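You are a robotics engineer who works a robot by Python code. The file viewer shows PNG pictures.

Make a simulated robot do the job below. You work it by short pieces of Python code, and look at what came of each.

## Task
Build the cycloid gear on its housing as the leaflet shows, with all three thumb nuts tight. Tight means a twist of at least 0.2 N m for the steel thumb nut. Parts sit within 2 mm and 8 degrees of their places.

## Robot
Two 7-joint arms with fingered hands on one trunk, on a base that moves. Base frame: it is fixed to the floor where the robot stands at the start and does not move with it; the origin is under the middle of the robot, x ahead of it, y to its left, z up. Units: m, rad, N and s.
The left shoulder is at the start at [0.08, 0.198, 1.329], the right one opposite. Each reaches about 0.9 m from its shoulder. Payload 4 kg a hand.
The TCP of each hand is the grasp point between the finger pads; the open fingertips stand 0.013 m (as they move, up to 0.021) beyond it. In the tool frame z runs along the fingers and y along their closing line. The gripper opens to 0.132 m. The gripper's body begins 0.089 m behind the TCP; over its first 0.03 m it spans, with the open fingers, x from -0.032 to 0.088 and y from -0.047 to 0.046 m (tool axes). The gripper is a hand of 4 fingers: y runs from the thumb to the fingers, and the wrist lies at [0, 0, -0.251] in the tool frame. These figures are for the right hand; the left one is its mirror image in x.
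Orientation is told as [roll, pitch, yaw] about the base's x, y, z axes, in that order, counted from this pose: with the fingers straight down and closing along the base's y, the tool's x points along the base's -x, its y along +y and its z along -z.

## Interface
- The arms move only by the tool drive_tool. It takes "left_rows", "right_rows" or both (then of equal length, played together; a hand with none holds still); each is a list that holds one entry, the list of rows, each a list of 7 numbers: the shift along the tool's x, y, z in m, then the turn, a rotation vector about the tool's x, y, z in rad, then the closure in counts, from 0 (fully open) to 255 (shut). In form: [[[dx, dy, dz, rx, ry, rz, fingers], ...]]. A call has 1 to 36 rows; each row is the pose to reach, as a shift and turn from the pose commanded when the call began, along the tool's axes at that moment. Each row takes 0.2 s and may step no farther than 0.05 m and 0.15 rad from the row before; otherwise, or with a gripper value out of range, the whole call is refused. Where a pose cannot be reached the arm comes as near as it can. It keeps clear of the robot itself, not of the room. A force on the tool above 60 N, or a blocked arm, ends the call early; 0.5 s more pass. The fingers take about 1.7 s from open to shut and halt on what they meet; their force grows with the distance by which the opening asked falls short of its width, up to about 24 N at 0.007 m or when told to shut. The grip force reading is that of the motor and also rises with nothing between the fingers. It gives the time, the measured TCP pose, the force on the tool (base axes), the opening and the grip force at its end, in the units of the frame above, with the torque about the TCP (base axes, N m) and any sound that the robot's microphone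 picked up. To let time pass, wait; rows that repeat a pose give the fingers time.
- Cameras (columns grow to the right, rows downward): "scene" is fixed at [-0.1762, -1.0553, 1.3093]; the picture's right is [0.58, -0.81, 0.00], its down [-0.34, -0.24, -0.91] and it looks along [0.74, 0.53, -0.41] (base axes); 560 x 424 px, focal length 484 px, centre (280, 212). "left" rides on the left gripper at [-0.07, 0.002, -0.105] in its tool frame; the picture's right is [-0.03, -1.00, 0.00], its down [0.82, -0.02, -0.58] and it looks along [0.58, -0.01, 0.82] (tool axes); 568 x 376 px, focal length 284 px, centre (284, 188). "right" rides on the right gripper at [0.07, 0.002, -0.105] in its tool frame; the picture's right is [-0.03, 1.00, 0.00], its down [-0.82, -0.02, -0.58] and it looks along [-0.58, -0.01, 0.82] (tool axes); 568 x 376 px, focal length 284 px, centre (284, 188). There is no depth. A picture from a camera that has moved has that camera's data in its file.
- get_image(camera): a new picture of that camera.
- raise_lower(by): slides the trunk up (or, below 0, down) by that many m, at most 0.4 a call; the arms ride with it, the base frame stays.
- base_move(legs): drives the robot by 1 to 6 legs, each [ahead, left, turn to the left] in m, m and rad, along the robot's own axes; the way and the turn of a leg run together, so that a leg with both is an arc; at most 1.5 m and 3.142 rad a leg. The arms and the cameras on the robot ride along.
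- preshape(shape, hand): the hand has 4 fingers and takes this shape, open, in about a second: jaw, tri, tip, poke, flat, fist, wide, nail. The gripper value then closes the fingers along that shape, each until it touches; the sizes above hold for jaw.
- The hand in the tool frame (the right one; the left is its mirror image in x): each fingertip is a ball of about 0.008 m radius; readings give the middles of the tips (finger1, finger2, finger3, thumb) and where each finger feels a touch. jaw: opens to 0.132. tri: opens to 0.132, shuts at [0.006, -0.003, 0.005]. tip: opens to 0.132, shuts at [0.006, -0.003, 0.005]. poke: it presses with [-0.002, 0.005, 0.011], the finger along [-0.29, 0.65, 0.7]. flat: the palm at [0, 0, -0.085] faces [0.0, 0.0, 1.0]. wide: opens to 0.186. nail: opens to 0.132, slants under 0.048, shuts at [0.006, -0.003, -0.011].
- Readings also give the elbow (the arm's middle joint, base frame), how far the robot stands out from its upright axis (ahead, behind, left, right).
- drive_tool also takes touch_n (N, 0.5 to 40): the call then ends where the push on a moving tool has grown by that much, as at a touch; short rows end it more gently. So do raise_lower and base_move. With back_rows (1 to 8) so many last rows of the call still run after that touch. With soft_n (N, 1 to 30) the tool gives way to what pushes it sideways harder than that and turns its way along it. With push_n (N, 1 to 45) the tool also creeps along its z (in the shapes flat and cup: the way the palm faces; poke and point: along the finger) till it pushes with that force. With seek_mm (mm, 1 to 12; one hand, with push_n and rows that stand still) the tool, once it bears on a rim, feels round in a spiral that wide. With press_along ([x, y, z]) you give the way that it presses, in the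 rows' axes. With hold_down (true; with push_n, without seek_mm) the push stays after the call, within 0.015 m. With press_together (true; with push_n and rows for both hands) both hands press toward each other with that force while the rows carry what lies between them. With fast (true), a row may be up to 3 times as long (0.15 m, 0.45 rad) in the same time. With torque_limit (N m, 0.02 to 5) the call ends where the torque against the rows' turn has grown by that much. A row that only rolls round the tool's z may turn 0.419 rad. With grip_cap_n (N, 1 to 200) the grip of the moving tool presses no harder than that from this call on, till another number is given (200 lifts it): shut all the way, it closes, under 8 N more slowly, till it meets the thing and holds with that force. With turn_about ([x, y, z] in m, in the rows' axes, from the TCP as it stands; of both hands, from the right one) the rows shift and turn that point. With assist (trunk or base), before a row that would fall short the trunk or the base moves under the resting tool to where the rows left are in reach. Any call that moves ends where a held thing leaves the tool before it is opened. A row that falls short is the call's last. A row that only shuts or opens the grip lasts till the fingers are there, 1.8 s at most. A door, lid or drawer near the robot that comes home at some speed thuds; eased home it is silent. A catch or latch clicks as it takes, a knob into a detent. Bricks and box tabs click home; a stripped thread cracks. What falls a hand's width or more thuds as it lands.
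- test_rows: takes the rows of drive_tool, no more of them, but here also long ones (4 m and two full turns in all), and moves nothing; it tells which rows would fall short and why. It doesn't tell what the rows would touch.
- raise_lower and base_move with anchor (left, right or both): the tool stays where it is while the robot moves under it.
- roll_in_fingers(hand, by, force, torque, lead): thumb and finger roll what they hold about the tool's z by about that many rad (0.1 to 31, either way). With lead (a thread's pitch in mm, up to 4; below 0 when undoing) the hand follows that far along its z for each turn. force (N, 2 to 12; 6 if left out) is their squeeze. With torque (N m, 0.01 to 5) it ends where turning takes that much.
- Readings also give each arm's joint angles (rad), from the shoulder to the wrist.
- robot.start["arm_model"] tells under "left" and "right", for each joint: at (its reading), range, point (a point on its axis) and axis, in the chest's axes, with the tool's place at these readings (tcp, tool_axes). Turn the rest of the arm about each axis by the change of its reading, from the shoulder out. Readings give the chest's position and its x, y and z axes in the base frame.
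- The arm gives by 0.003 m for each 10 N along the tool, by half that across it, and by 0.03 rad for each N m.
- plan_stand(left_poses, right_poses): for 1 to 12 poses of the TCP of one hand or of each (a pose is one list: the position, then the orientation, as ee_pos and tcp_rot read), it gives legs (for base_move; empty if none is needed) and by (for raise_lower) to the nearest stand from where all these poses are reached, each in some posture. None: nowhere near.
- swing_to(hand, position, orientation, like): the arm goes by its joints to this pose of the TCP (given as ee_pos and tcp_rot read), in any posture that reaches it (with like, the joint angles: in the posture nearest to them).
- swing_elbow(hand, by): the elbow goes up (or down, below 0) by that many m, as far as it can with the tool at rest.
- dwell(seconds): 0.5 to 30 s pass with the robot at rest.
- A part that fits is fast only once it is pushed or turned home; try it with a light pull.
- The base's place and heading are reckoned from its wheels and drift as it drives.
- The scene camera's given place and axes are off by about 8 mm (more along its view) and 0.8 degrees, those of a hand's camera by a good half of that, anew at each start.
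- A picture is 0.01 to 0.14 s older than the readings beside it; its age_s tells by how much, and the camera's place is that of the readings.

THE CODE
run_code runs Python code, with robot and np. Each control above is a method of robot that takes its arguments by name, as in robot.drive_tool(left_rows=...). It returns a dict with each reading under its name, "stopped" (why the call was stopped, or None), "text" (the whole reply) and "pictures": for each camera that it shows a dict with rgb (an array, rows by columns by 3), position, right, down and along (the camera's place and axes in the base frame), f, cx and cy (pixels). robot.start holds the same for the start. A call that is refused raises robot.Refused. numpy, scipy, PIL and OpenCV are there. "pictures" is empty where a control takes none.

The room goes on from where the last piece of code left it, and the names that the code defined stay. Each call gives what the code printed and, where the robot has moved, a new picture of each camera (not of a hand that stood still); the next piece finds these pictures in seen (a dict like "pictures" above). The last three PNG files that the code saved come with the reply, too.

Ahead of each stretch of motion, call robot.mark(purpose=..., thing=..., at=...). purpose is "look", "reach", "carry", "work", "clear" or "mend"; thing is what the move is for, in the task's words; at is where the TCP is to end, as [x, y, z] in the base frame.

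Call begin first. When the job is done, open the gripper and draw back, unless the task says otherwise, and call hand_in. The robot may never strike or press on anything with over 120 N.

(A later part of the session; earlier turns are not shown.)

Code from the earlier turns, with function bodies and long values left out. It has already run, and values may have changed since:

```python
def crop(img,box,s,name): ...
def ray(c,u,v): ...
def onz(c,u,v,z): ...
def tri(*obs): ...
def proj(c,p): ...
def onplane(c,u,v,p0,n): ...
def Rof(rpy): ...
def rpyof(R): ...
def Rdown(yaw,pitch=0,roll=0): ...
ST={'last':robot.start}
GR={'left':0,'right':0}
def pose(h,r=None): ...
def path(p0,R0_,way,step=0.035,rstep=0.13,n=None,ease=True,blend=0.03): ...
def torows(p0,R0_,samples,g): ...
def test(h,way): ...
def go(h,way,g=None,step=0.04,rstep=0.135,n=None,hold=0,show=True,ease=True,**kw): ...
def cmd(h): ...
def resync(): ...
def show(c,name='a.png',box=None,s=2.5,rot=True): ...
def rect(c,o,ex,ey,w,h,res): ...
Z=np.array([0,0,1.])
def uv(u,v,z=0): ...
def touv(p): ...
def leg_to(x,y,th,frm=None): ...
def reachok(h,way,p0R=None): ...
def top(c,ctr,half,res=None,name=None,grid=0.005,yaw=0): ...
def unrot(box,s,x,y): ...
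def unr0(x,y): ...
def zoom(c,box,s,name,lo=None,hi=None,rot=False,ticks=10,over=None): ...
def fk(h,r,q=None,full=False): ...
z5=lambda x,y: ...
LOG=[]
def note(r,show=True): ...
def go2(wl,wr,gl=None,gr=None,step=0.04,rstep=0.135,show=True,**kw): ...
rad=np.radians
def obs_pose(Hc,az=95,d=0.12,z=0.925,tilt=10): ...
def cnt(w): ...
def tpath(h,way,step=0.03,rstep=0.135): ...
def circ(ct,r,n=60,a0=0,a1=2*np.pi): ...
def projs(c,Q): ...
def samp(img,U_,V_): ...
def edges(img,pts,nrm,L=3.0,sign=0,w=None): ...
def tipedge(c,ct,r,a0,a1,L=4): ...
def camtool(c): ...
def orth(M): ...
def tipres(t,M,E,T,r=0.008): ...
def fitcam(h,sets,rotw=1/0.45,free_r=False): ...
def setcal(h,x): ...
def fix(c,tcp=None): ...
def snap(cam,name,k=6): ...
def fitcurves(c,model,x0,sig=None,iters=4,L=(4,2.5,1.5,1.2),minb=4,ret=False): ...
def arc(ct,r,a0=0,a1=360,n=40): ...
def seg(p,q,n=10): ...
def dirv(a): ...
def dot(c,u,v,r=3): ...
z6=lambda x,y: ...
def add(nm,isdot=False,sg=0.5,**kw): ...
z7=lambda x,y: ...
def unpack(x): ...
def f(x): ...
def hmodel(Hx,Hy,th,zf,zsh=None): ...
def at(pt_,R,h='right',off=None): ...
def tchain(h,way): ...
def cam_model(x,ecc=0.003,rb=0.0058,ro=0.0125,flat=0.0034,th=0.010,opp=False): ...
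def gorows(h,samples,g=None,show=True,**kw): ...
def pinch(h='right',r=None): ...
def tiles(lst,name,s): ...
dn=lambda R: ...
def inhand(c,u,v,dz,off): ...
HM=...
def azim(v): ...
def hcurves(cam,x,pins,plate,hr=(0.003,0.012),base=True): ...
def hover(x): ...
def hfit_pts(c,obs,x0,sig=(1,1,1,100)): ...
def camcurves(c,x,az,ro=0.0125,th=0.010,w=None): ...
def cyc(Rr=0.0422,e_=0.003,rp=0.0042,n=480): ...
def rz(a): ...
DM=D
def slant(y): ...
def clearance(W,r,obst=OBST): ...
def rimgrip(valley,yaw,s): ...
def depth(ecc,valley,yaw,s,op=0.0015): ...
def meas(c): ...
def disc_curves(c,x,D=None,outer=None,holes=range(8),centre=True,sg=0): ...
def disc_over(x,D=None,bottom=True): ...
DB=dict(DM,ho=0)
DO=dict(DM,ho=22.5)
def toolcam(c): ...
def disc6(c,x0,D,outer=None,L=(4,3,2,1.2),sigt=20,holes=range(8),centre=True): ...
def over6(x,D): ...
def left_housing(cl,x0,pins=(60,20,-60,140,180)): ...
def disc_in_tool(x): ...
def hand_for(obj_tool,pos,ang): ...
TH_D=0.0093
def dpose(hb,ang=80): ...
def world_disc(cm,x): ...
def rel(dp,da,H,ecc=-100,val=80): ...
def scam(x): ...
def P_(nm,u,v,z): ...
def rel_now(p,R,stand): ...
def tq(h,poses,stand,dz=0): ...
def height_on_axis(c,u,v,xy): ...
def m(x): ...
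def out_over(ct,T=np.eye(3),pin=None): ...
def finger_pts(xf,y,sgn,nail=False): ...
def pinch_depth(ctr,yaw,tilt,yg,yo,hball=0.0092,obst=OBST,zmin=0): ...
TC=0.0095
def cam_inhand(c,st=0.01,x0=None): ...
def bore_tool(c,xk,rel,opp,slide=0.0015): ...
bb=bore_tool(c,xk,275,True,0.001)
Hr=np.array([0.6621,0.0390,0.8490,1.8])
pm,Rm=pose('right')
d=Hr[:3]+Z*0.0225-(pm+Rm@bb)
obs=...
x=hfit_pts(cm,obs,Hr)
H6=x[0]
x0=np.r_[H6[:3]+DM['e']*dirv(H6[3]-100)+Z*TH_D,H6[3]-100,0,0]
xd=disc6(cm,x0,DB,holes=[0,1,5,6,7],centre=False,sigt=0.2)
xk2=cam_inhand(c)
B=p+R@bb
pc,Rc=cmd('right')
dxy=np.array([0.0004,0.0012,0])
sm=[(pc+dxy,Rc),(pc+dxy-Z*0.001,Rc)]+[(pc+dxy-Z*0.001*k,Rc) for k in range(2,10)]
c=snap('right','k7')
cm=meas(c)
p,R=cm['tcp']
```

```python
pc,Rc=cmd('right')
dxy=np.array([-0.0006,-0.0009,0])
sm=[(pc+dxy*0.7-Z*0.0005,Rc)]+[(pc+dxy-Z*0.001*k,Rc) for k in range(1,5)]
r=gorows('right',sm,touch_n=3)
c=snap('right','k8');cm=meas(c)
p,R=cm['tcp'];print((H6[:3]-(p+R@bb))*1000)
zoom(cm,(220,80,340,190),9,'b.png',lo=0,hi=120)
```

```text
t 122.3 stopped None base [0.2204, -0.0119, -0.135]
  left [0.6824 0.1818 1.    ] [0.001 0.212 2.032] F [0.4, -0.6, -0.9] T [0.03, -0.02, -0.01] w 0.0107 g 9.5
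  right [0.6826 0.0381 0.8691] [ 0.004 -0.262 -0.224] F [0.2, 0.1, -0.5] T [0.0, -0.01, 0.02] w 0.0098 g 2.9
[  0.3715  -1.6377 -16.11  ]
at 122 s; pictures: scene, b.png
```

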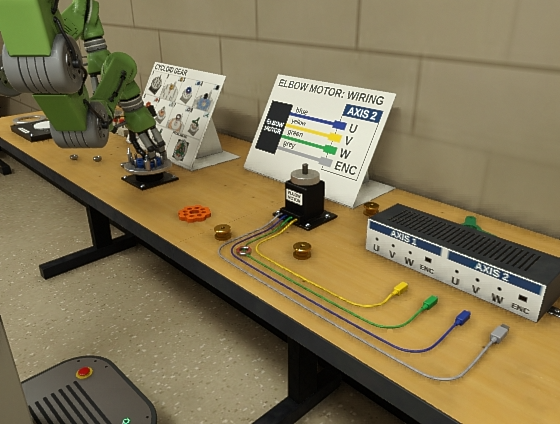

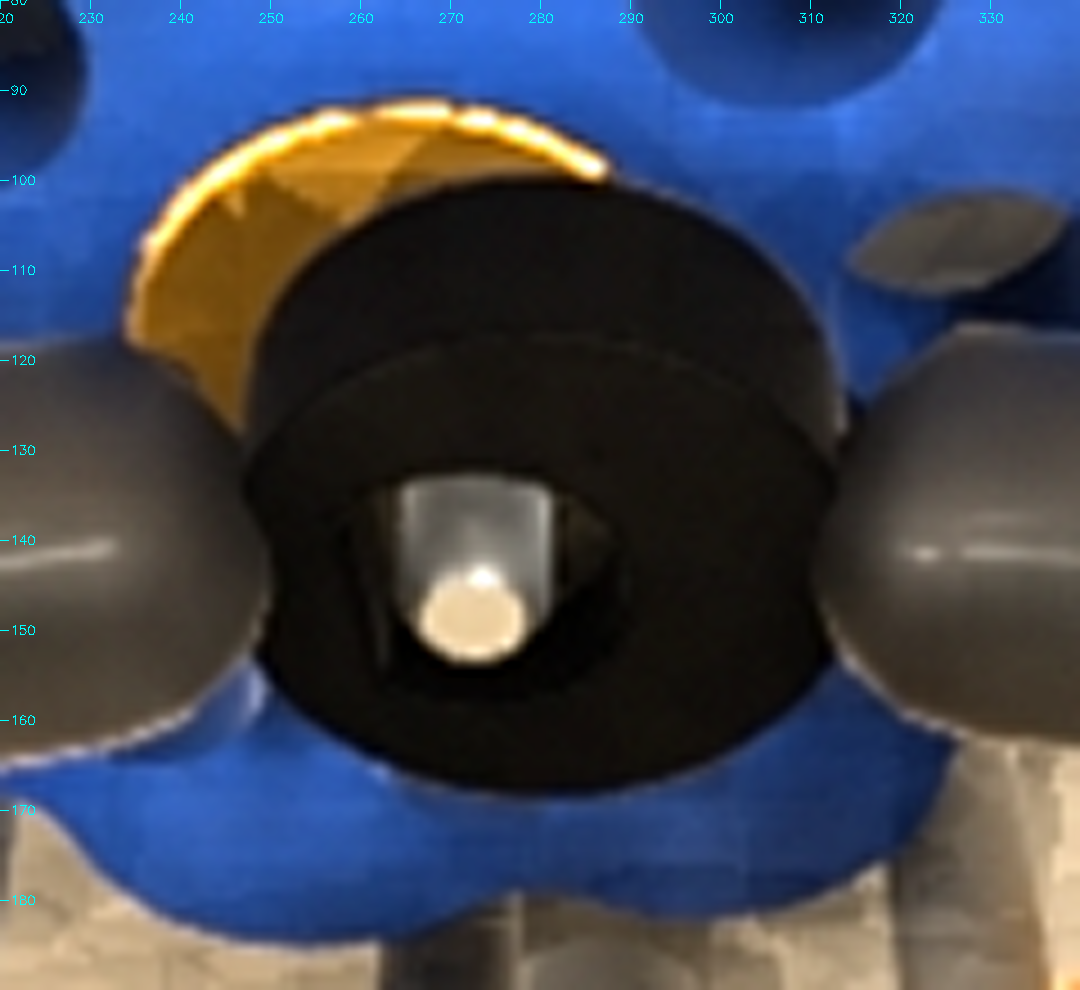

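```python
pc,Rc=cmd('right')
robot.mark(purpose='clear',thing='black cam',at=list(pc+Z*0.05))
g=cnt(0.029)
sm=[(pc-Z*0.001,Rc),(pc-Z*0.001,Rc),(pc+Z*0.003,Rc),(pc+Z*0.012,Rc),(pc+Z*0.028,Rc),(pc+Z*0.043,Rc),(pc+Z*0.05,Rc)]
r=gorows('right',sm,g=[255]+[g]*6)
c=snap('right','k9');cm=meas(c)
zoom(cm,(160,0,400,180),4.5,'b.png',lo=0,hi=160)
```

```text
t 125.2 stopped None base [0.2204, -0.0119, -0.135]
  left [0.6825 0.1819 0.9999] [0.001 0.212 2.032] F [-0.3, -0.1, -1.2] T [0.03, -0.02, 0.03] w 0.0107 g 9.7
  right [0.6813 0.0371 0.9192] [ 0.006 -0.263 -0.223] F [0.1, -0.5, -0.2] T [0.02, -0.01, -0.03] w 0.0296 g 0.2
at 125 s; pictures: scene, right, b.png
```

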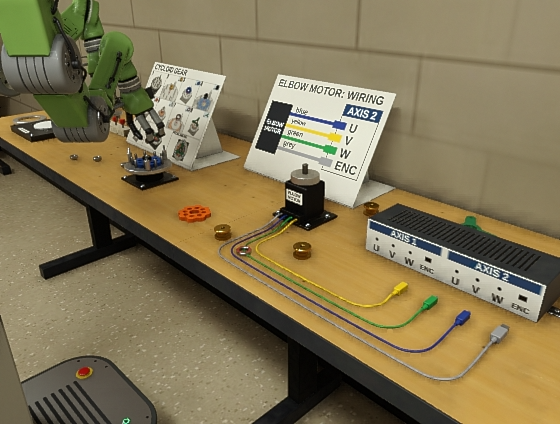

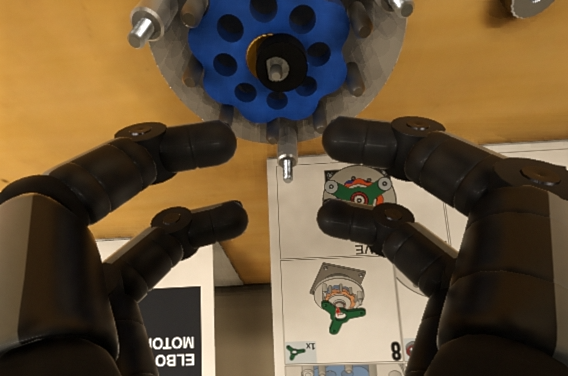

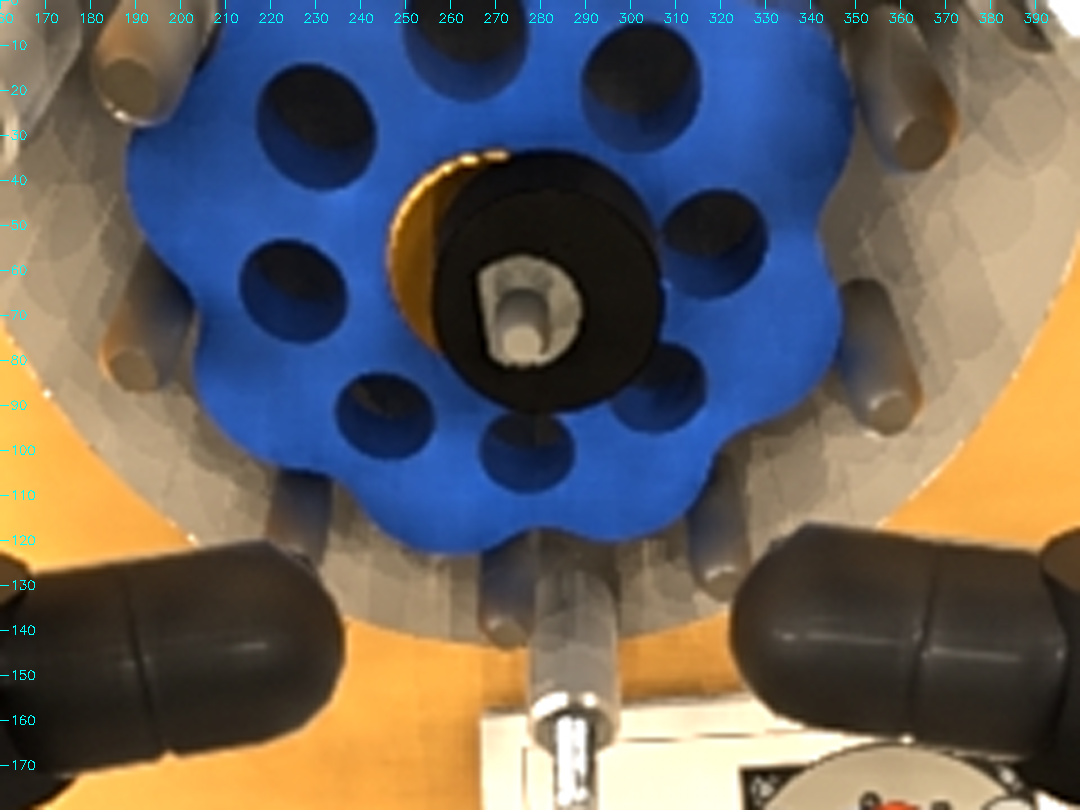

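```python
for k in range(-4,9):
    yaw=57.5+22.5*(k-2)
    for s in (0,):
        b,ys,ns=depth(80,57.5,yaw,s)
        print(yaw,'valley on x' if k%2==0 else 'lobe on x',s,round(b*1000),np.round(ys*1000,1),np.round(ns))
print('blue',depth(-100,-100,80,0))
```

```text
-77.5 valley on x 0 39 [44.5 44.5 44.5 44.5] [-23.  23.  23. -23.]
-55.0 lobe on x 0 26 [39.7 39.7 39.7 39.7] [ 6. -6. -6.  6.]
-32.5 valley on x 0 20 [44.5 44.5 44.5 44.5] [-23.  23.  23. -23.]
-10.0 lobe on x 0 34 [39.7 39.7 39.7 39.7] [ 6. -6. -6.  6.]
12.5 valley on x 0 30 [44.5 44.5 44.5 44.5] [-23.  23.  23. -23.]
35.0 lobe on x 0 31 [39.7 39.7 39.7 39.7] [ 6. -6. -6.  6.]
57.5 valley on x 0 39 [44.5 44.5 44.5 44.5] [-23.  23.  23. -23.]
80.0 lobe on x 0 20 [39.7 39.7 39.7 39.7] [ 6. -6. -6.  6.]
102.5 valley on x 0 39 [44.5 44.5 44.5 44.5] [-23.  23.  23. -23.]
125.0 lobe on x 0 26 [39.7 39.7 39.7 39.7] [ 6. -6. -6.  6.]
147.5 valley on x 0 20 [44.5 44.5 44.5 44.5] [-23.  23.  23. -23.]
170.0 lobe on x 0 34 [39.7 39.7 39.7 39.7] [ 6. -6. -6.  6.]
192.5 valley on x 0 30 [44.5 44.5 44.5 44.5] [-23.  23.  23. -23.]
blue (np.float64(0.01799999999999998), array([0.0445, 0.0445, 0.0445, 0.0445]), array([-22.6776,  22.6776,  22.6776, -22.6776]))
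at 125 s; pictures: none, as the robot has not moved
```

```python
def depth2(ecc,valley,yaw,s,hb=0.006,op=0.0015,off=(0,0)):
    ys,ns=rimgrip(valley,yaw,s);R=Rdown(rad(yaw));ct=DM['e']*dirv(ecc)+R@np.array([s,0,0])+np.r_[off,0];yo=ys.max()+op
    F=[finger_pts(xf,y,sg) for (xf,sg),y0 in zip(((0.018,1),(-0.018,1),(-0.018,-1),(0.018,-1)),ys) for y in (y0,yo)]
    W=np.vstack([f[0] for f in F])@R.T+ct;r=np.concatenate([f[1] for f in F]);best=0.05
    for zb in np.arange(0.045,-0.0001,-0.0005):
        if clearance(W+Z*(zb+hb+0.005),r)<0.0: break
        best=zb
    return round(best*1000,1)
for nm,a in (('blue',(-100,-100,80)),('o -32.5',(80,57.5,-32.5)),('o 80',(80,57.5,80))):
    print(nm,[depth2(*a,0,hb=h) for h in (0.005,0.008,0.01)],[depth2(*a,0,op=o) for o in (0,0.0015,0.003)],[depth2(*a,s) for s in (-0.006,-0.004,-0.002,0.002,0.004,0.006)])
for i,r_ in enumerate(LOG):
    try:
        print(i,round(r_['time'],1) if 'time' in r_ else '',np.round(r_['right_ee_pos'],4),np.round(r_['right_tcp_rot'],3),r_['right_width'],r_['stopped'] and r_['stopped'][:30])
    except Exception as e: print(i,type(r_),e);break
```

```text
blue [np.float64(22.0), np.float64(19.0), np.float64(17.0)] [np.float64(21.0), np.float64(21.0), np.float64(21.0)] [np.float64(23.5), np.float64(23.5), np.float64(22.5), np.float64(18.0), np.float64(21.0), np.float64(30.0)]
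o -32.5 [np.float64(25.0), np.float64(22.0), np.float64(20.0)] [np.float64(24.0), np.float64(24.0), np.float64(24.0)] [np.float64(33.5), np.float64(29.5), np.float64(24.0), np.float64(24.0), np.float64(23.5), np.float64(23.5)]
o 80 [np.float64(25.0), np.float64(22.0), np.float64(20.0)] [np.float64(24.0), np.float64(24.0), np.float64(24.0)] [np.float64(27.0), np.float64(23.5), np.float64(24.0), np.float64(23.5), np.float64(23.0), np.float64(21.0)]
0 16.0 [ 0.568  -0.3463  0.9872] [ 0.     0.002 -0.164] 0.132 None
1 18.6 [ 0.4768 -0.5448  0.8616] [ 0.004  0.004 -0.872] 0.0347 None
2 19.5 [ 0.4763 -0.5449  0.862 ] [ 0.003  0.003 -0.871] 0.1282 None
3 22.2 [ 0.4931 -0.5635  0.8438] [ 0.002 -0.436 -1.081] 0.0399 None
4 24.0 [ 0.4446 -0.6333  0.8463] [ 0.004 -0.435 -1.081] 0.0399 None
5 26.0 [ 0.4433 -0.6335  0.8224] [ 0.004 -0.435 -1.081] 0.04 stopped in row 8 (right hand):
6 27.3 [ 0.4426 -0.6336  0.8235] [ 0.004 -0.435 -1.081] 0.025 None
7 29.6 [ 0.4432 -0.6353  0.8542] [ 0.004 -0.435 -1.081] 0.0023 stopped in row 5 (right hand):
8 30.5 [ 0.4431 -0.6351  0.8542] [ 0.004 -0.435 -1.081] 0.1235 None
9 32.9 [ 0.4516 -0.6409  0.8197] [ 0.008 -0.262 -1.082] 0.0364 None
10 34.8 [ 0.4509 -0.6422  0.8029] [ 0.008 -0.262 -1.082] 0.0371 stopped in row 7 (right hand):
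11 36.7 [ 0.4509 -0.6403  0.8026] [ 0.004 -0.262 -1.083] 0.0124 None
12 38.4 [ 0.4502 -0.6407  0.841 ] [ 0.004 -0.262 -1.083] 0.0102 None
13 44.2 [0.6849 0.0336 0.9053] [ 0.002 -0.264  0.889] 0.01 None
14 46.7 [0.6848 0.0369 0.8761] [-0.004 -0.263  1.163] 0.0106 None
15 48.9 [0.6834 0.0376 0.8684] [-0.003 -0.26   1.153] 0.0107 None
16 51.5 [0.6827 0.0369 0.919 ] [-0.004 -0.262  1.155] 0.0291 None
17 56.1 [ 0.6448 -0.1581  0.9194] [-0.003 -0.261  1.158] 0.0291 None
18 60.7 [ 0.4435 -0.9128  0.8726] [0.004 0.001 0.155] 0.0956 None
19 64.4 [ 0.4527 -0.9048  0.8136] [0.002 0.004 0.164] 0.0856 stopped in row 11 (right hand)
20 66.1 [ 0.4504 -0.9061  0.8135] [0.001 0.004 0.164] 0.0693 None
21 67.7 [ 0.4528 -0.9059  0.8464] [0.002 0.004 0.164] 0.0692 None
22 73.2 [ 0.5055 -0.6583  0.8472] [0.001 0.004 0.17 ] 0.0692 None
23 78.2 [0.6691 0.0262 0.8905] [-0.03   0.038  1.4  ] 0.0693 None
24 80.9 [0.6712 0.0238 0.88  ] [-0.029  0.036  1.402] 0.0694 stopped in row 11 (right hand)
25 82.9 [0.6718 0.0227 0.9232] [-0.03   0.034  1.401] 0.0817 None
26 86.3 [ 0.6197 -0.2507  0.9801] [-0.001 -0.176  0.002] 0.0817 None
27 91.9 [ 0.72   -0.8992  0.9796] [-0.001 -0.176  0.002] 0.0817 None
28 94.1 [ 0.7192 -0.8991  0.9793] [-0.001 -0.176  0.002] 0.0817 None
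29 97.1 [ 0.7192 -0.8992  0.9793] [-0.001 -0.176  0.002] 0.0817 None
30 101.3 [ 0.9093 -0.7301  0.8252] [-0.004 -0.263 -1.143] 0.0362 None
31 104.0 [ 0.9131 -0.7309  0.8022] [-0.004 -0.263 -1.143] 0.0366 stopped in row 11 (right hand)
32 105.9 [ 0.9111 -0.7306  0.8027] [-0.006 -0.261 -1.143] 0.0126 None
33 107.6 [ 0.9117 -0.7308  0.8419] [-0.004 -0.263 -1.143] 0.0111 None
34 110.3 [ 0.7427 -0.8159  0.9545] [-0.003 -0.264 -0.263] 0.0097 None
35 114.9 [ 0.6424 -0.1655  0.9535] [-0.008 -0.262 -0.237] 0.0098 None
36 117.2 [0.681  0.0362 0.9076] [ 0.002 -0.262 -0.224] 0.0098 None
37 119.2 [0.6823 0.0354 0.8755] [ 0.004 -0.263 -0.224] 0.0098 None
38 121.1 [0.6831 0.0384 0.8706] [ 0.004 -0.262 -0.224] 0.0098 stopped in row 7 (right hand):
39 122.3 [0.6826 0.0381 0.8691] [ 0.004 -0.262 -0.224] 0.0098 None
40 125.2 [0.6813 0.0371 0.9192] [ 0.006 -0.263 -0.223] 0.0296 None
at 125 s; pictures: none, as the robot has not moved
```

```python
Hold=np.array([0.6745,0.0255,0]);Hnow=np.array([0.663,0.0388,0])
def old2now(p): return Hnow+rz(1.7)@(np.array(p)-Hold)
po=old2now([0.5767,-0.2564,0.8085]);print(po)
Ro=Rdown(rad(76.3))
way=[(np.array([0.628,-0.105,0.925]),Rdown(rad(28),rad(-8))),(np.r_[po[:2],0.855],Ro)]
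print(tpath('right',way))
print(tchain('right',way+[(np.r_[po[:2],0.812],Ro),(np.r_[po[:2],0.85],Ro),(np.array([0.62,-0.09,0.92]),Rdown(rad(80))),(np.array([0.663,0.04,0.91]),Rdown(rad(82))),(np.array([0.663,0.04,0.875]),Rdown(rad(82)))]))
```

```text
[ 0.5736 -0.2459  0.8085]
(13, 'every row is in reach')
every row is in reach
at 125 s; pictures: scene
```

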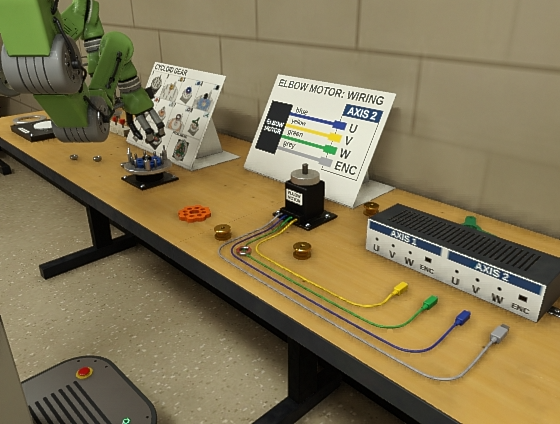

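```python
robot.mark(purpose='reach',thing='orange disc',at=[po[0],po[1],0.8136])
r=go('right',way,g=cnt(0.082),step=0.035)
c=snap('right','o1');cm=meas(c)
zoom(cm,(150,0,410,200),4,'a.png',over=[(projs(cm,over6(np.r_[po,8.8,0,0],DO)),(0,255,0))])
```

```text
t 128.9 stopped None base [0.2204, -0.0119, -0.135]
  left [0.6812 0.1809 0.9989] [0.001 0.212 2.032] F [0.4, 0.2, -1.5] T [-0.01, -0.01, 0.0] w 0.0107 g 10.2
  right [ 0.5738 -0.247   0.8567] [ 0.001 -0.004  1.335] F [-0.1, 0.1, -0.3] T [0.04, -0.02, 0.0] w 0.0809 g 0.1
at 129 s; pictures: scene, right, a.png
```

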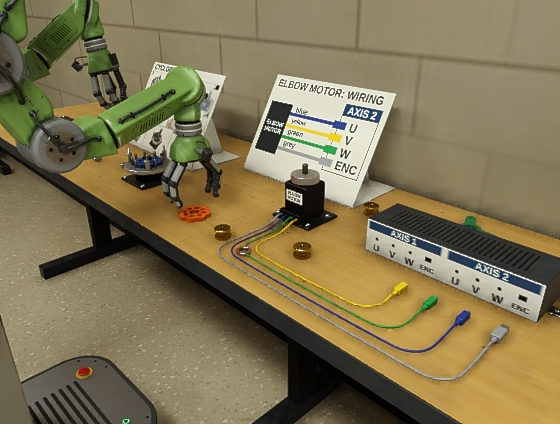

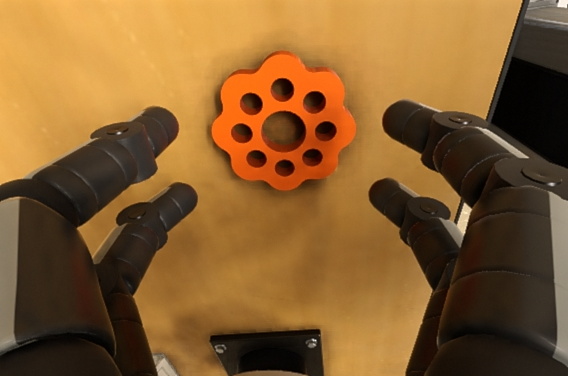

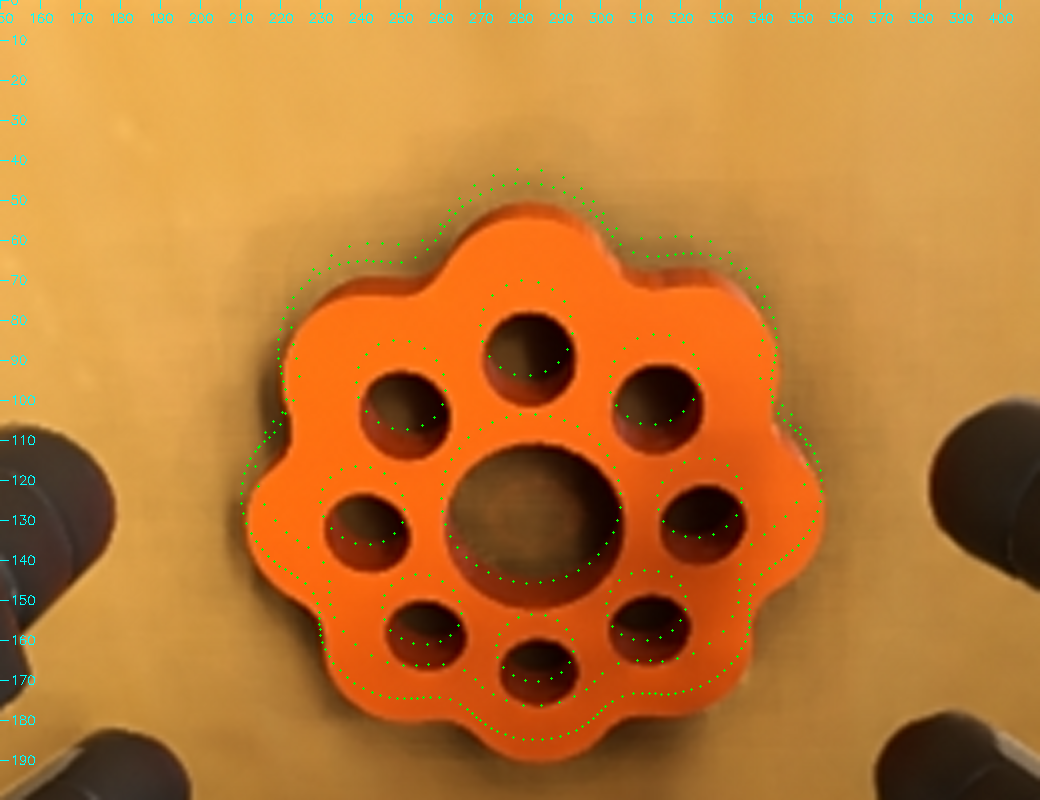

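```python
q=onz(cm,283.7,131.0,0.8085) if True else None
print(q)
xo=disc6(cm,np.r_[q[:2],0.8085,8.8,0,0],DO,sigt=0.3);print(xo)
zoom(cm,(150,0,410,200),4,'a.png',over=[(projs(cm,over6(xo[0],DO)),(0,255,0))])
print(cmd('right')[0],pose('right')[0])
```

```text
[ 0.5739 -0.2425  0.8085]
(array([ 0.5739, -0.2425,  0.8105,  9.0243, -0.051 ,  0.0197]), 0.15432999221465282, 158)
[ 0.5736 -0.2459  0.855 ] [ 0.5738 -0.247   0.8567]
at 129 s; pictures: a.png
```

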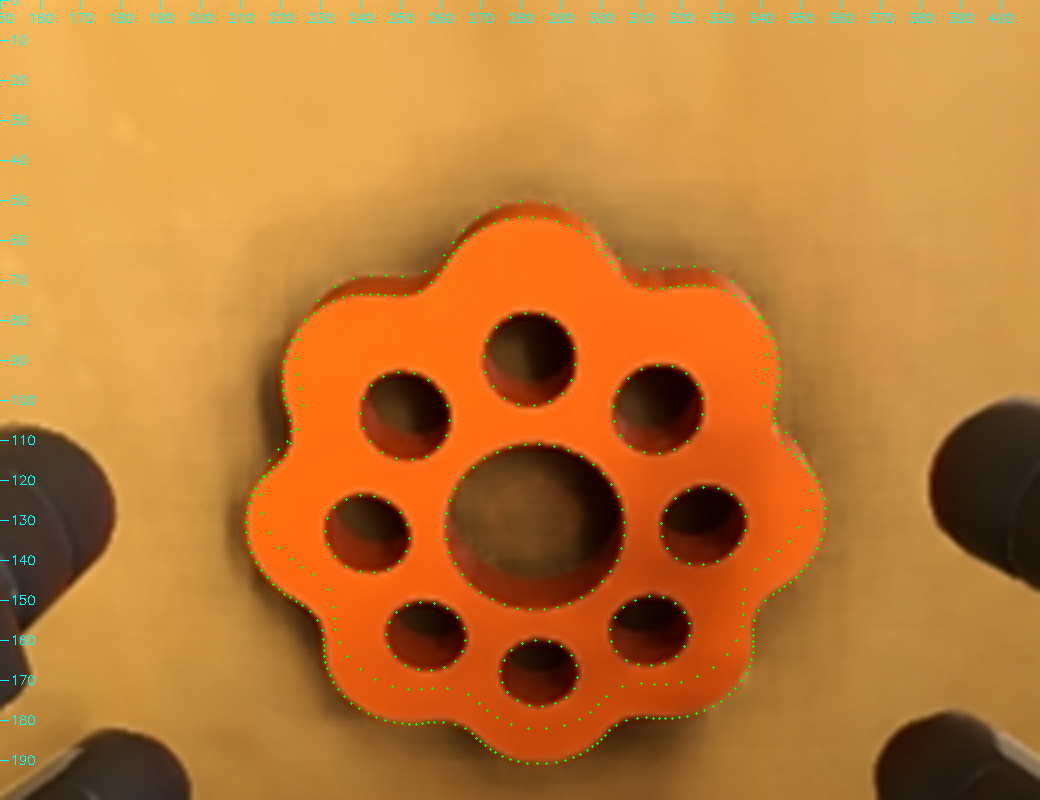

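```python
Ro=Rdown(rad(76.4));tx=np.array([0.5738,-0.2420])
sm=[(np.r_[0.5737,-0.2435,0.845],Ro),(np.r_[tx,0.832],Ro),(np.r_[tx,0.823],Ro),(np.r_[tx,0.819],Ro)]+[(np.r_[tx,0.8175-0.001*k],Ro) for k in range(10)]
r=gorows('right',sm,g=cnt(0.079),touch_n=2.5)
c=snap('right','o2');cm=meas(c)
xo2=disc6(cm,xo[0],DO,sigt=0.3,L=(7,5,3,2,1.2));print(xo2, (xo2[0][:3]-pose('right')[0])*1000)
print(ST['last']['right_fingertips'])
```

```text
t 132.4 stopped stopped in row 12 (right hand): the force on the tool changed by as much as was asked; the commanded pose now lies on the row's line, as far along as the tool got base [0.2204, -0.0119, -0.135]
  left [0.6814 0.1807 0.9988] [0.001 0.212 2.032] F [0.0, 0.3, -0.8] T [0.0, 0.02, -0.01] w 0.0107 g 10.6
  right [ 0.5741 -0.2424  0.8139] [ 0.002 -0.004  1.333] F [0.3, -0.2, -0.2] T [-0.01, -0.01, -0.04] w 0.0803 g 0.1
  > stopped in row 12 (right hand): the force on the tool changed by as much as was asked; the commanded pose now lies on the row's line, as far along as the tool got
(array([ 0.5736, -0.242 ,  0.8098,  8.94  , -0.145 ,  0.0661]), 0.2496408802503851, 158) [-0.5028  0.3519 -4.1033]
[[0.0175, 0.048, 0.0052], [-0.0186, 0.0485, 0.0054], [-0.0174, -0.0478, 0.0044], [0.0187, -0.0473, 0.0051]]
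at 132 s; pictures: scene, right
```

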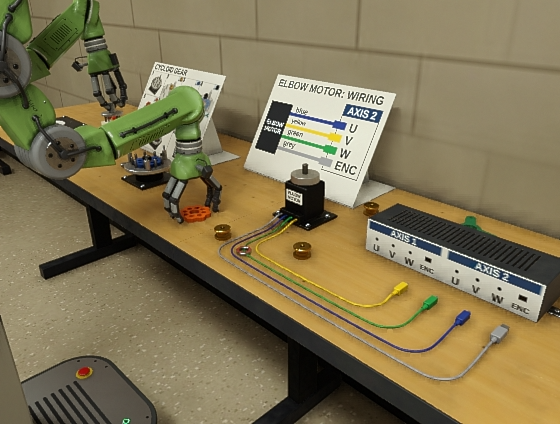

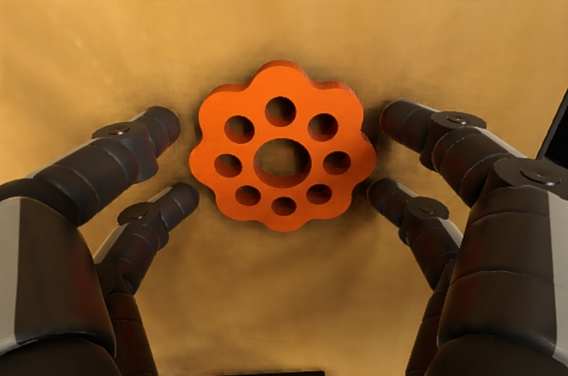

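```python
pc,Rc=cmd('right')
r=gorows('right',[(pc,Rc)]*3,g=[cnt(0.079),255,255],grip_cap_n=6,push_n=3,press_along=dn(Rc))
pc,Rc=cmd('right')
robot.mark(purpose='carry',thing='orange disc',at=[0.6635,0.0415,0.875])
r=gorows('right',[(pc+Z*z,Rc) for z in (0.003,0.009,0.017,0.025,0.033)])
c=snap('right','o3');tc=toolcam(c)
xt=disc6(tc,[0,0,-0.001,22.5,0,0],DO,L=(8,6,4,3,2,1.2));print(xt)
zoom(tc,(150,30,410,260),4,'a.png',over=[(projs(tc,over6(xt[0],DO)),(0,255,0))])
print(ST['last']['right_fingertips'])
```

```text
t 136.4 stopped None base [0.2204, -0.0119, -0.135]
  left [0.6812 0.1809 0.9989] [0.001 0.212 2.032] F [-0.1, 0.1, -0.1] T [0.01, -0.03, -0.02] w 0.0107 g 10.0
  right [ 0.5737 -0.2424  0.8104] [ 0.002 -0.004  1.333] F [0.2, -0.8, 0.0] T [-0.04, -0.02, -0.03] w 0.0 g 6.1
t 137.8 stopped None base [0.2204, -0.0119, -0.135]
  left [0.6812 0.181  0.9989] [0.001 0.212 2.032] F [0.6, 0.6, -0.2] T [0.01, -0.02, -0.02] w 0.0107 g 9.4
  right [ 0.575  -0.2419  0.842 ] [ 0.001 -0.004  1.335] F [0.3, 0.2, 0.4] T [0.01, -0.04, 0.0] w 0.0 g 6.2
(array([ 0.0008,  0.0003, -0.0014, 19.6543, -2.8329,  4.6532]), 0.8728582144792086, 69)
[[0.0182, 0.0043, -0.011], [-0.0182, 0.0061, -0.0095], [-0.0181, -0.0056, -0.0103], [0.0182, -0.0074, -0.0115]]
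at 138 s; pictures: scene, right, a.png
```

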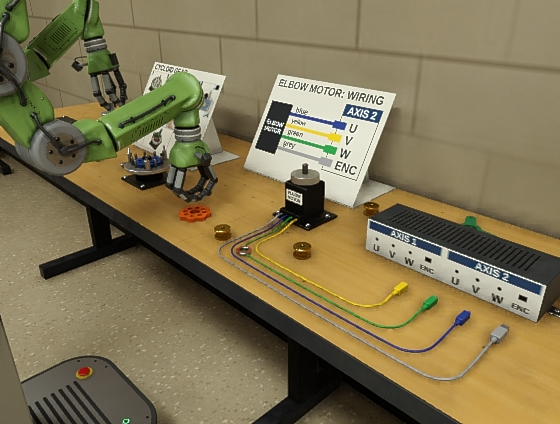

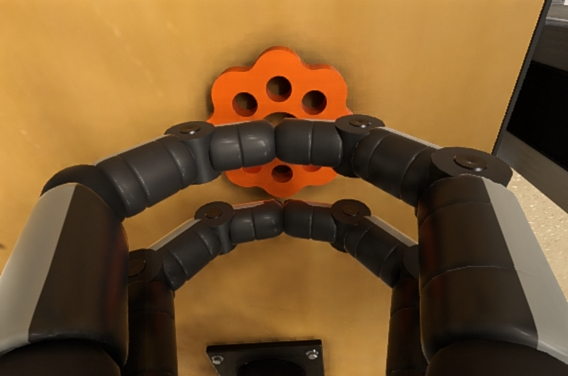

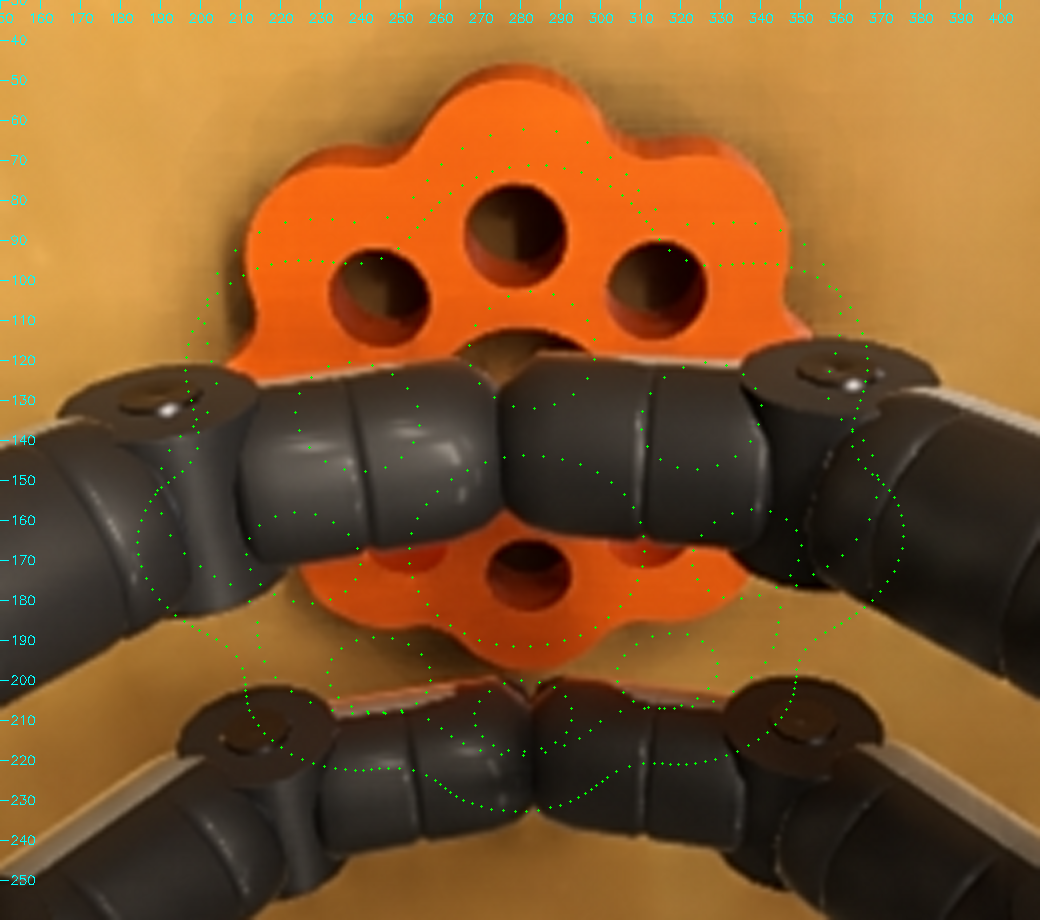

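```python
cm=meas(c)
xo3=disc6(cm,xo2[0],DO,sigt=0.3,L=(6,4,3,2,1.2),holes=[2,3,4,7],centre=False);print(xo3)
zoom(cm,(150,30,410,260),4,'a.png',over=[(projs(cm,over6(xo3[0],DO)),(0,255,0))])
for i in (19,20,21,23,24): print(i,LOG[i]['right_fingertips'],LOG[i]['right_width'])
print(LOG[-2]['text'])
```

```text
(array([ 0.5757, -0.2422,  0.8081,  7.5931, -0.1125,  0.1458]), 0.5657958274665511, 39)
19 [[0.0177, 0.0515, 0.0051], [-0.0178, 0.0506, 0.0051], [-0.018, -0.0517, 0.0043], [0.018, -0.0507, 0.0048]] 0.0856
20 [[0.0184, 0.0403, 0.0011], [-0.0182, 0.0415, 0.001], [-0.0183, -0.0441, 0.0029], [0.0183, -0.0431, 0.0052]] 0.0693
21 [[0.0184, 0.0403, 0.0011], [-0.0183, 0.0413, -0.0001], [-0.0183, -0.0441, 0.0029], [0.0186, -0.0432, 0.0045]] 0.0692
23 [[0.0184, 0.0403, 0.0011], [-0.0177, 0.0414, 0.0], [-0.0183, -0.0441, 0.0029], [0.0186, -0.0432, 0.0045]] 0.0693
24 [[0.0184, 0.0403, 0.0011], [-0.0177, 0.0414, 0.0], [-0.0183, -0.0441, 0.0029], [0.0186, -0.0432, 0.0045]] 0.0694
time: 136.4
left_ee_pos: [0.6812, 0.1809, 0.9989]
left_tcp_rot: [0.001, 0.212, 2.032]
left_force: [-0.1, 0.1, -0.1]
left_mean force: [0.1, 0.03, -0.72]
left_ft_torque: [0.01, -0.03, -0.02]
left_width: 0.0107
left_grip_force: 10.0
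left_shape: jaw
left_fingertips: [[-0.0178, 0.0136, 0.0054], [0.0187, 0.0049, 0.0041], [0.0186, -0.0046, 0.0032], [-0.0179, -0.0158, 0.005]]
left_touch: [[-0.0176, 0.0087, 0.005], -, -, [-0.0181, -0.0114, 0.0051]]
left_joint angles: [0.304, -0.581, 1.393, 1.295, 2.162, 2.766, -0.806]
left_elbow: [0.3803, 0.18, 1.1173]
right_ee_pos: [0.5737, -0.2424, 0.8104]
right_tcp_rot: [0.002, -0.004, 1.333]
right_force: [0.2, -0.8, 0.0]
right_mean force: [-0.06, 0.08, 0.09]
right_ft_torque: [-0.04, -0.02, -0.03]
right_width: 0.0
right_grip_force: 6.1
right_shape: nail
right_fingertips: [[0.0176, 0.005, -0.0114], [-0.0182, 0.0061, -0.0095], [-0.0181, -0.0056, -0.0103], [0.0182, -0.0074, -0.0115]]
right_joint angles: [-0.054, -0.454, 0.651, 1.559, 2.377, 2.187, -0.609]
right_elbow: [0.2638, -0.2218, 1.041]
right joints allow a turn about the tool's z of: [3.665, -2.443]
trunk travel left (down, up): [-0.76, 0.08]
robot x, y, heading: [0.2204, -0.0119, -0.135]
stands out: [0.483, 0.275, 0.358, 0.275]
chest position: [0.2216, -0.0137, 1.3499]
chest axes: [[0.9911, -0.1334, -0.0013], [0.1334, 0.9911, -0.0002], [0.0013, 0.0, 1.0]]
at 138 s; pictures: a.png
```

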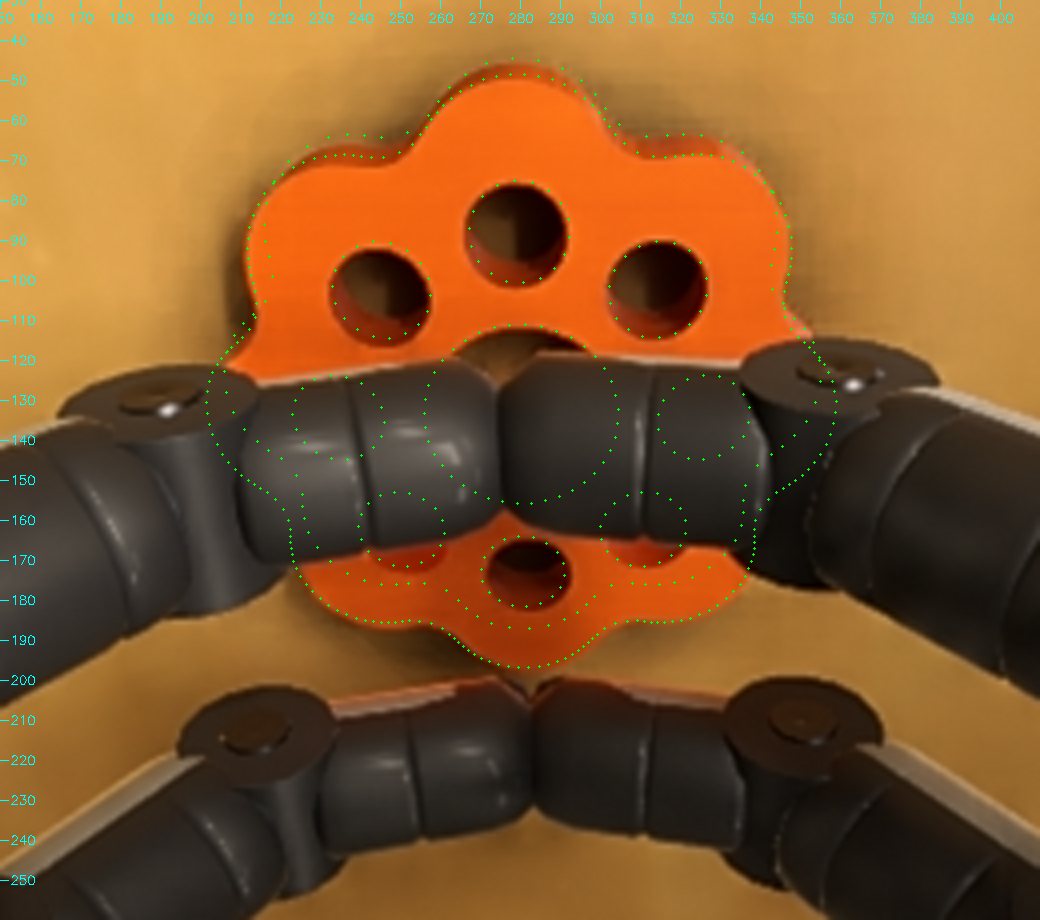

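```python
for i in (40,9,25): print(i,LOG[i]['right_fingertips'],LOG[i]['right_width'])
robot.mark(purpose='mend',thing='orange disc',at=[0.5745,-0.242,0.8136])
r=note(robot.preshape(shape='jaw',hand='right'));GR['right']=0
c=snap('right','o4');cm=meas(c)
xo4=disc6(cm,xo3[0],DO,sigt=0.3);print(xo4)
```

```text
40 [[0.0173, 0.0231, -0.0117], [-0.0176, 0.0227, -0.0113], [-0.018, -0.0225, -0.011], [0.018, -0.0235, -0.0103]] 0.0296
9 [[0.0183, 0.0262, -0.011], [-0.018, 0.0259, -0.011], [-0.0186, -0.0256, -0.0113], [0.0177, -0.0285, -0.0105]] 0.0364
25 [[0.0186, 0.0486, 0.0046], [-0.0183, 0.0487, 0.0053], [-0.0178, -0.0497, 0.0056], [0.0191, -0.0499, 0.0054]] 0.0817
t 138.7 stopped None base [0.2204, -0.0119, -0.135]
  left [0.6812 0.1809 0.9989] [0.001 0.212 2.032] F [1.2, 1.1, -1.0] T [-0.01, 0.01, -0.02] w 0.0107 g 9.9
  right [ 0.5752 -0.2418  0.8417] [ 0.001 -0.004  1.333] F [0.1, -0.6, 0.6] T [-0.04, 0.02, 0.01] w 0.1232 g 0.1
(array([ 0.5755, -0.242 ,  0.809 ,  9.0823, -0.158 ,  0.1528]), 0.19301780478725383, 158)
at 139 s; pictures: scene, right
```

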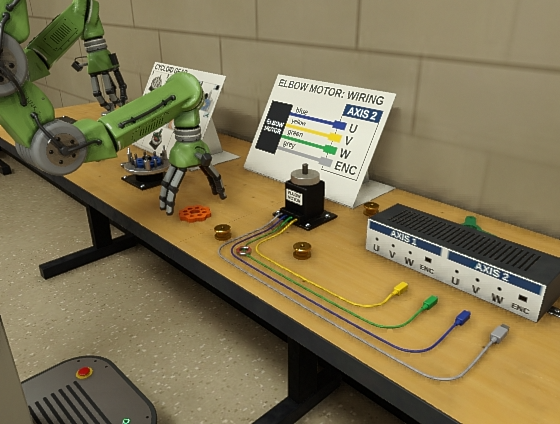

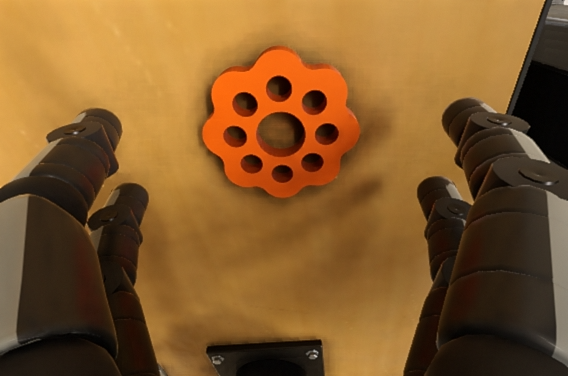

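```python
pc,Rc=cmd('right');pm=pose('right')[0]
dz=pc[2]-pm[2]
zs=[0.835,0.828,0.822,0.819]+[0.8175-0.001*k for k in range(10)]
sm=[(np.r_[pc[:2]+[0.0003,0],z+dz],Rc) for z in zs]
r=gorows('right',sm,g=cnt(0.076),touch_n=3)
c=snap('right','o5');cm=meas(c)
xo5=disc6(cm,xo4[0],DO,sigt=0.3,L=(7,5,3,2,1.2));print(xo5, (xo5[0][:3]-pose('right')[0])*1000)
print(ST['last']['right_fingertips'])
```

```text
t 142.0 stopped stopped in row 12 (right hand): the force on the tool changed by as much as was asked; the commanded pose now lies on the row's line, as far along as the tool got base [0.2204, -0.0119, -0.135]
  left [0.6814 0.181  0.9988] [0.001 0.212 2.032] F [-0.5, 0.1, -0.6] T [-0.01, 0.0, -0.05] w 0.0107 g 10.1
  right [ 0.5748 -0.2422  0.8147] [ 0.001 -0.006  1.335] F [0.0, 0.1, 1.1] T [-0.01, 0.06, -0.02] w 0.0756 g 0.0
  > stopped in row 12 (right hand): the force on the tool changed by as much as was asked; the commanded pose now lies on the row's line, as far along as the tool got
(array([ 0.5746, -0.2424,  0.8105,  9.1665, -0.2108,  0.1729]), 0.24792549108262868, 158) [-0.1881 -0.1692 -4.1867]
[[0.0176, 0.0461, 0.005], [-0.0173, 0.045, 0.0053], [-0.018, -0.0462, 0.006], [0.0175, -0.0462, 0.0049]]
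at 142 s; pictures: scene, right
```

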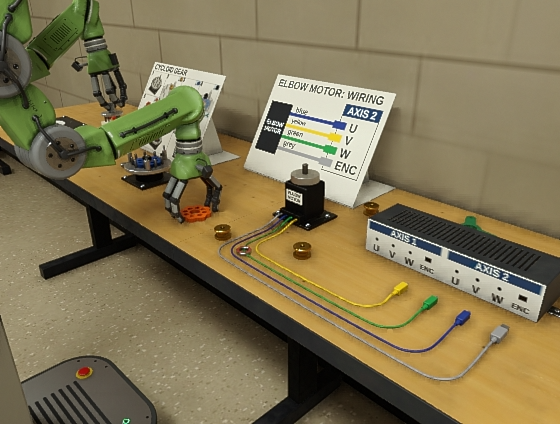

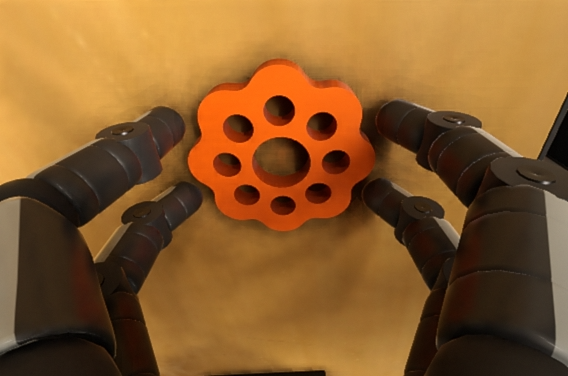

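```python
pc,Rc=cmd('right')
r=gorows('right',[(pc-Z*0.0006,Rc)]*3,g=[cnt(0.076),cnt(0.054),cnt(0.054)],grip_cap_n=6)
print(ST['last']['right_fingertips'],ST['last']['right_touch'])
if 0.057<ST['last']['right_width']<0.066:
    pc,Rc=cmd('right')
    robot.mark(purpose='carry',thing='orange disc',at=[0.6635,0.0415,0.875])
    r=gorows('right',[(pc+Z*z,Rc) for z in (0.003,0.009,0.017,0.025,0.033)])
    c=snap('right','o6');tc=toolcam(c)
    xt=disc6(tc,[0,0,-0.004,22.5,0,0],DO,L=(6,4,3,2,1.2));print(xt)
    zoom(tc,(150,30,410,260),4,'a.png',over=[(projs(tc,over6(xt[0],DO)),(0,255,0))])
    print(ST['last']['right_fingertips'])
```

```text
t 143.6 stopped None base [0.2204, -0.0119, -0.135]
  left [0.6813 0.1809 0.9989] [0.001 0.212 2.032] F [0.4, 0.0, -0.7] T [-0.05, -0.03, 0.01] w 0.0103 g 10.3
  right [ 0.5745 -0.2424  0.8145] [ 0.001 -0.004  1.333] F [-0.7, 0.2, 1.8] T [-0.01, -0.02, 0.01] w 0.0595 g 6.2
[[0.0174, 0.0375, 0.0048], [-0.0184, 0.0375, 0.0052], [-0.0181, -0.038, 0.0051], [0.0178, -0.0386, 0.0054]] [[0.0188, 0.0332, 0.0062], [-0.0181, 0.0305, 0.0047], [-0.0196, -0.0328, 0.0051], [0.0188, -0.0316, 0.0045]]
t 144.9 stopped None base [0.2204, -0.0119, -0.135]
  left [0.6812 0.1809 0.9989] [0.001 0.212 2.032] F [0.4, 0.4, 0.0] T [0.0, -0.01, 0.01] w 0.0103 g 9.8
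  right [ 0.5749 -0.2433  0.8471] [ 0.001 -0.006  1.333] F [0.4, 0.5, -0.2] T [0.01, 0.0, 0.01] w 0.0595 g 5.7
(array([ 0.0001, -0.    , -0.004 , 21.709 , -0.1329,  0.6025]), 0.33237762474640364, 157)
[[0.0174, 0.0375, 0.0048], [-0.0184, 0.0375, 0.0052], [-0.0181, -0.038, 0.0051], [0.0178, -0.0386, 0.0054]]
at 145 s; pictures: scene, right, a.png
```

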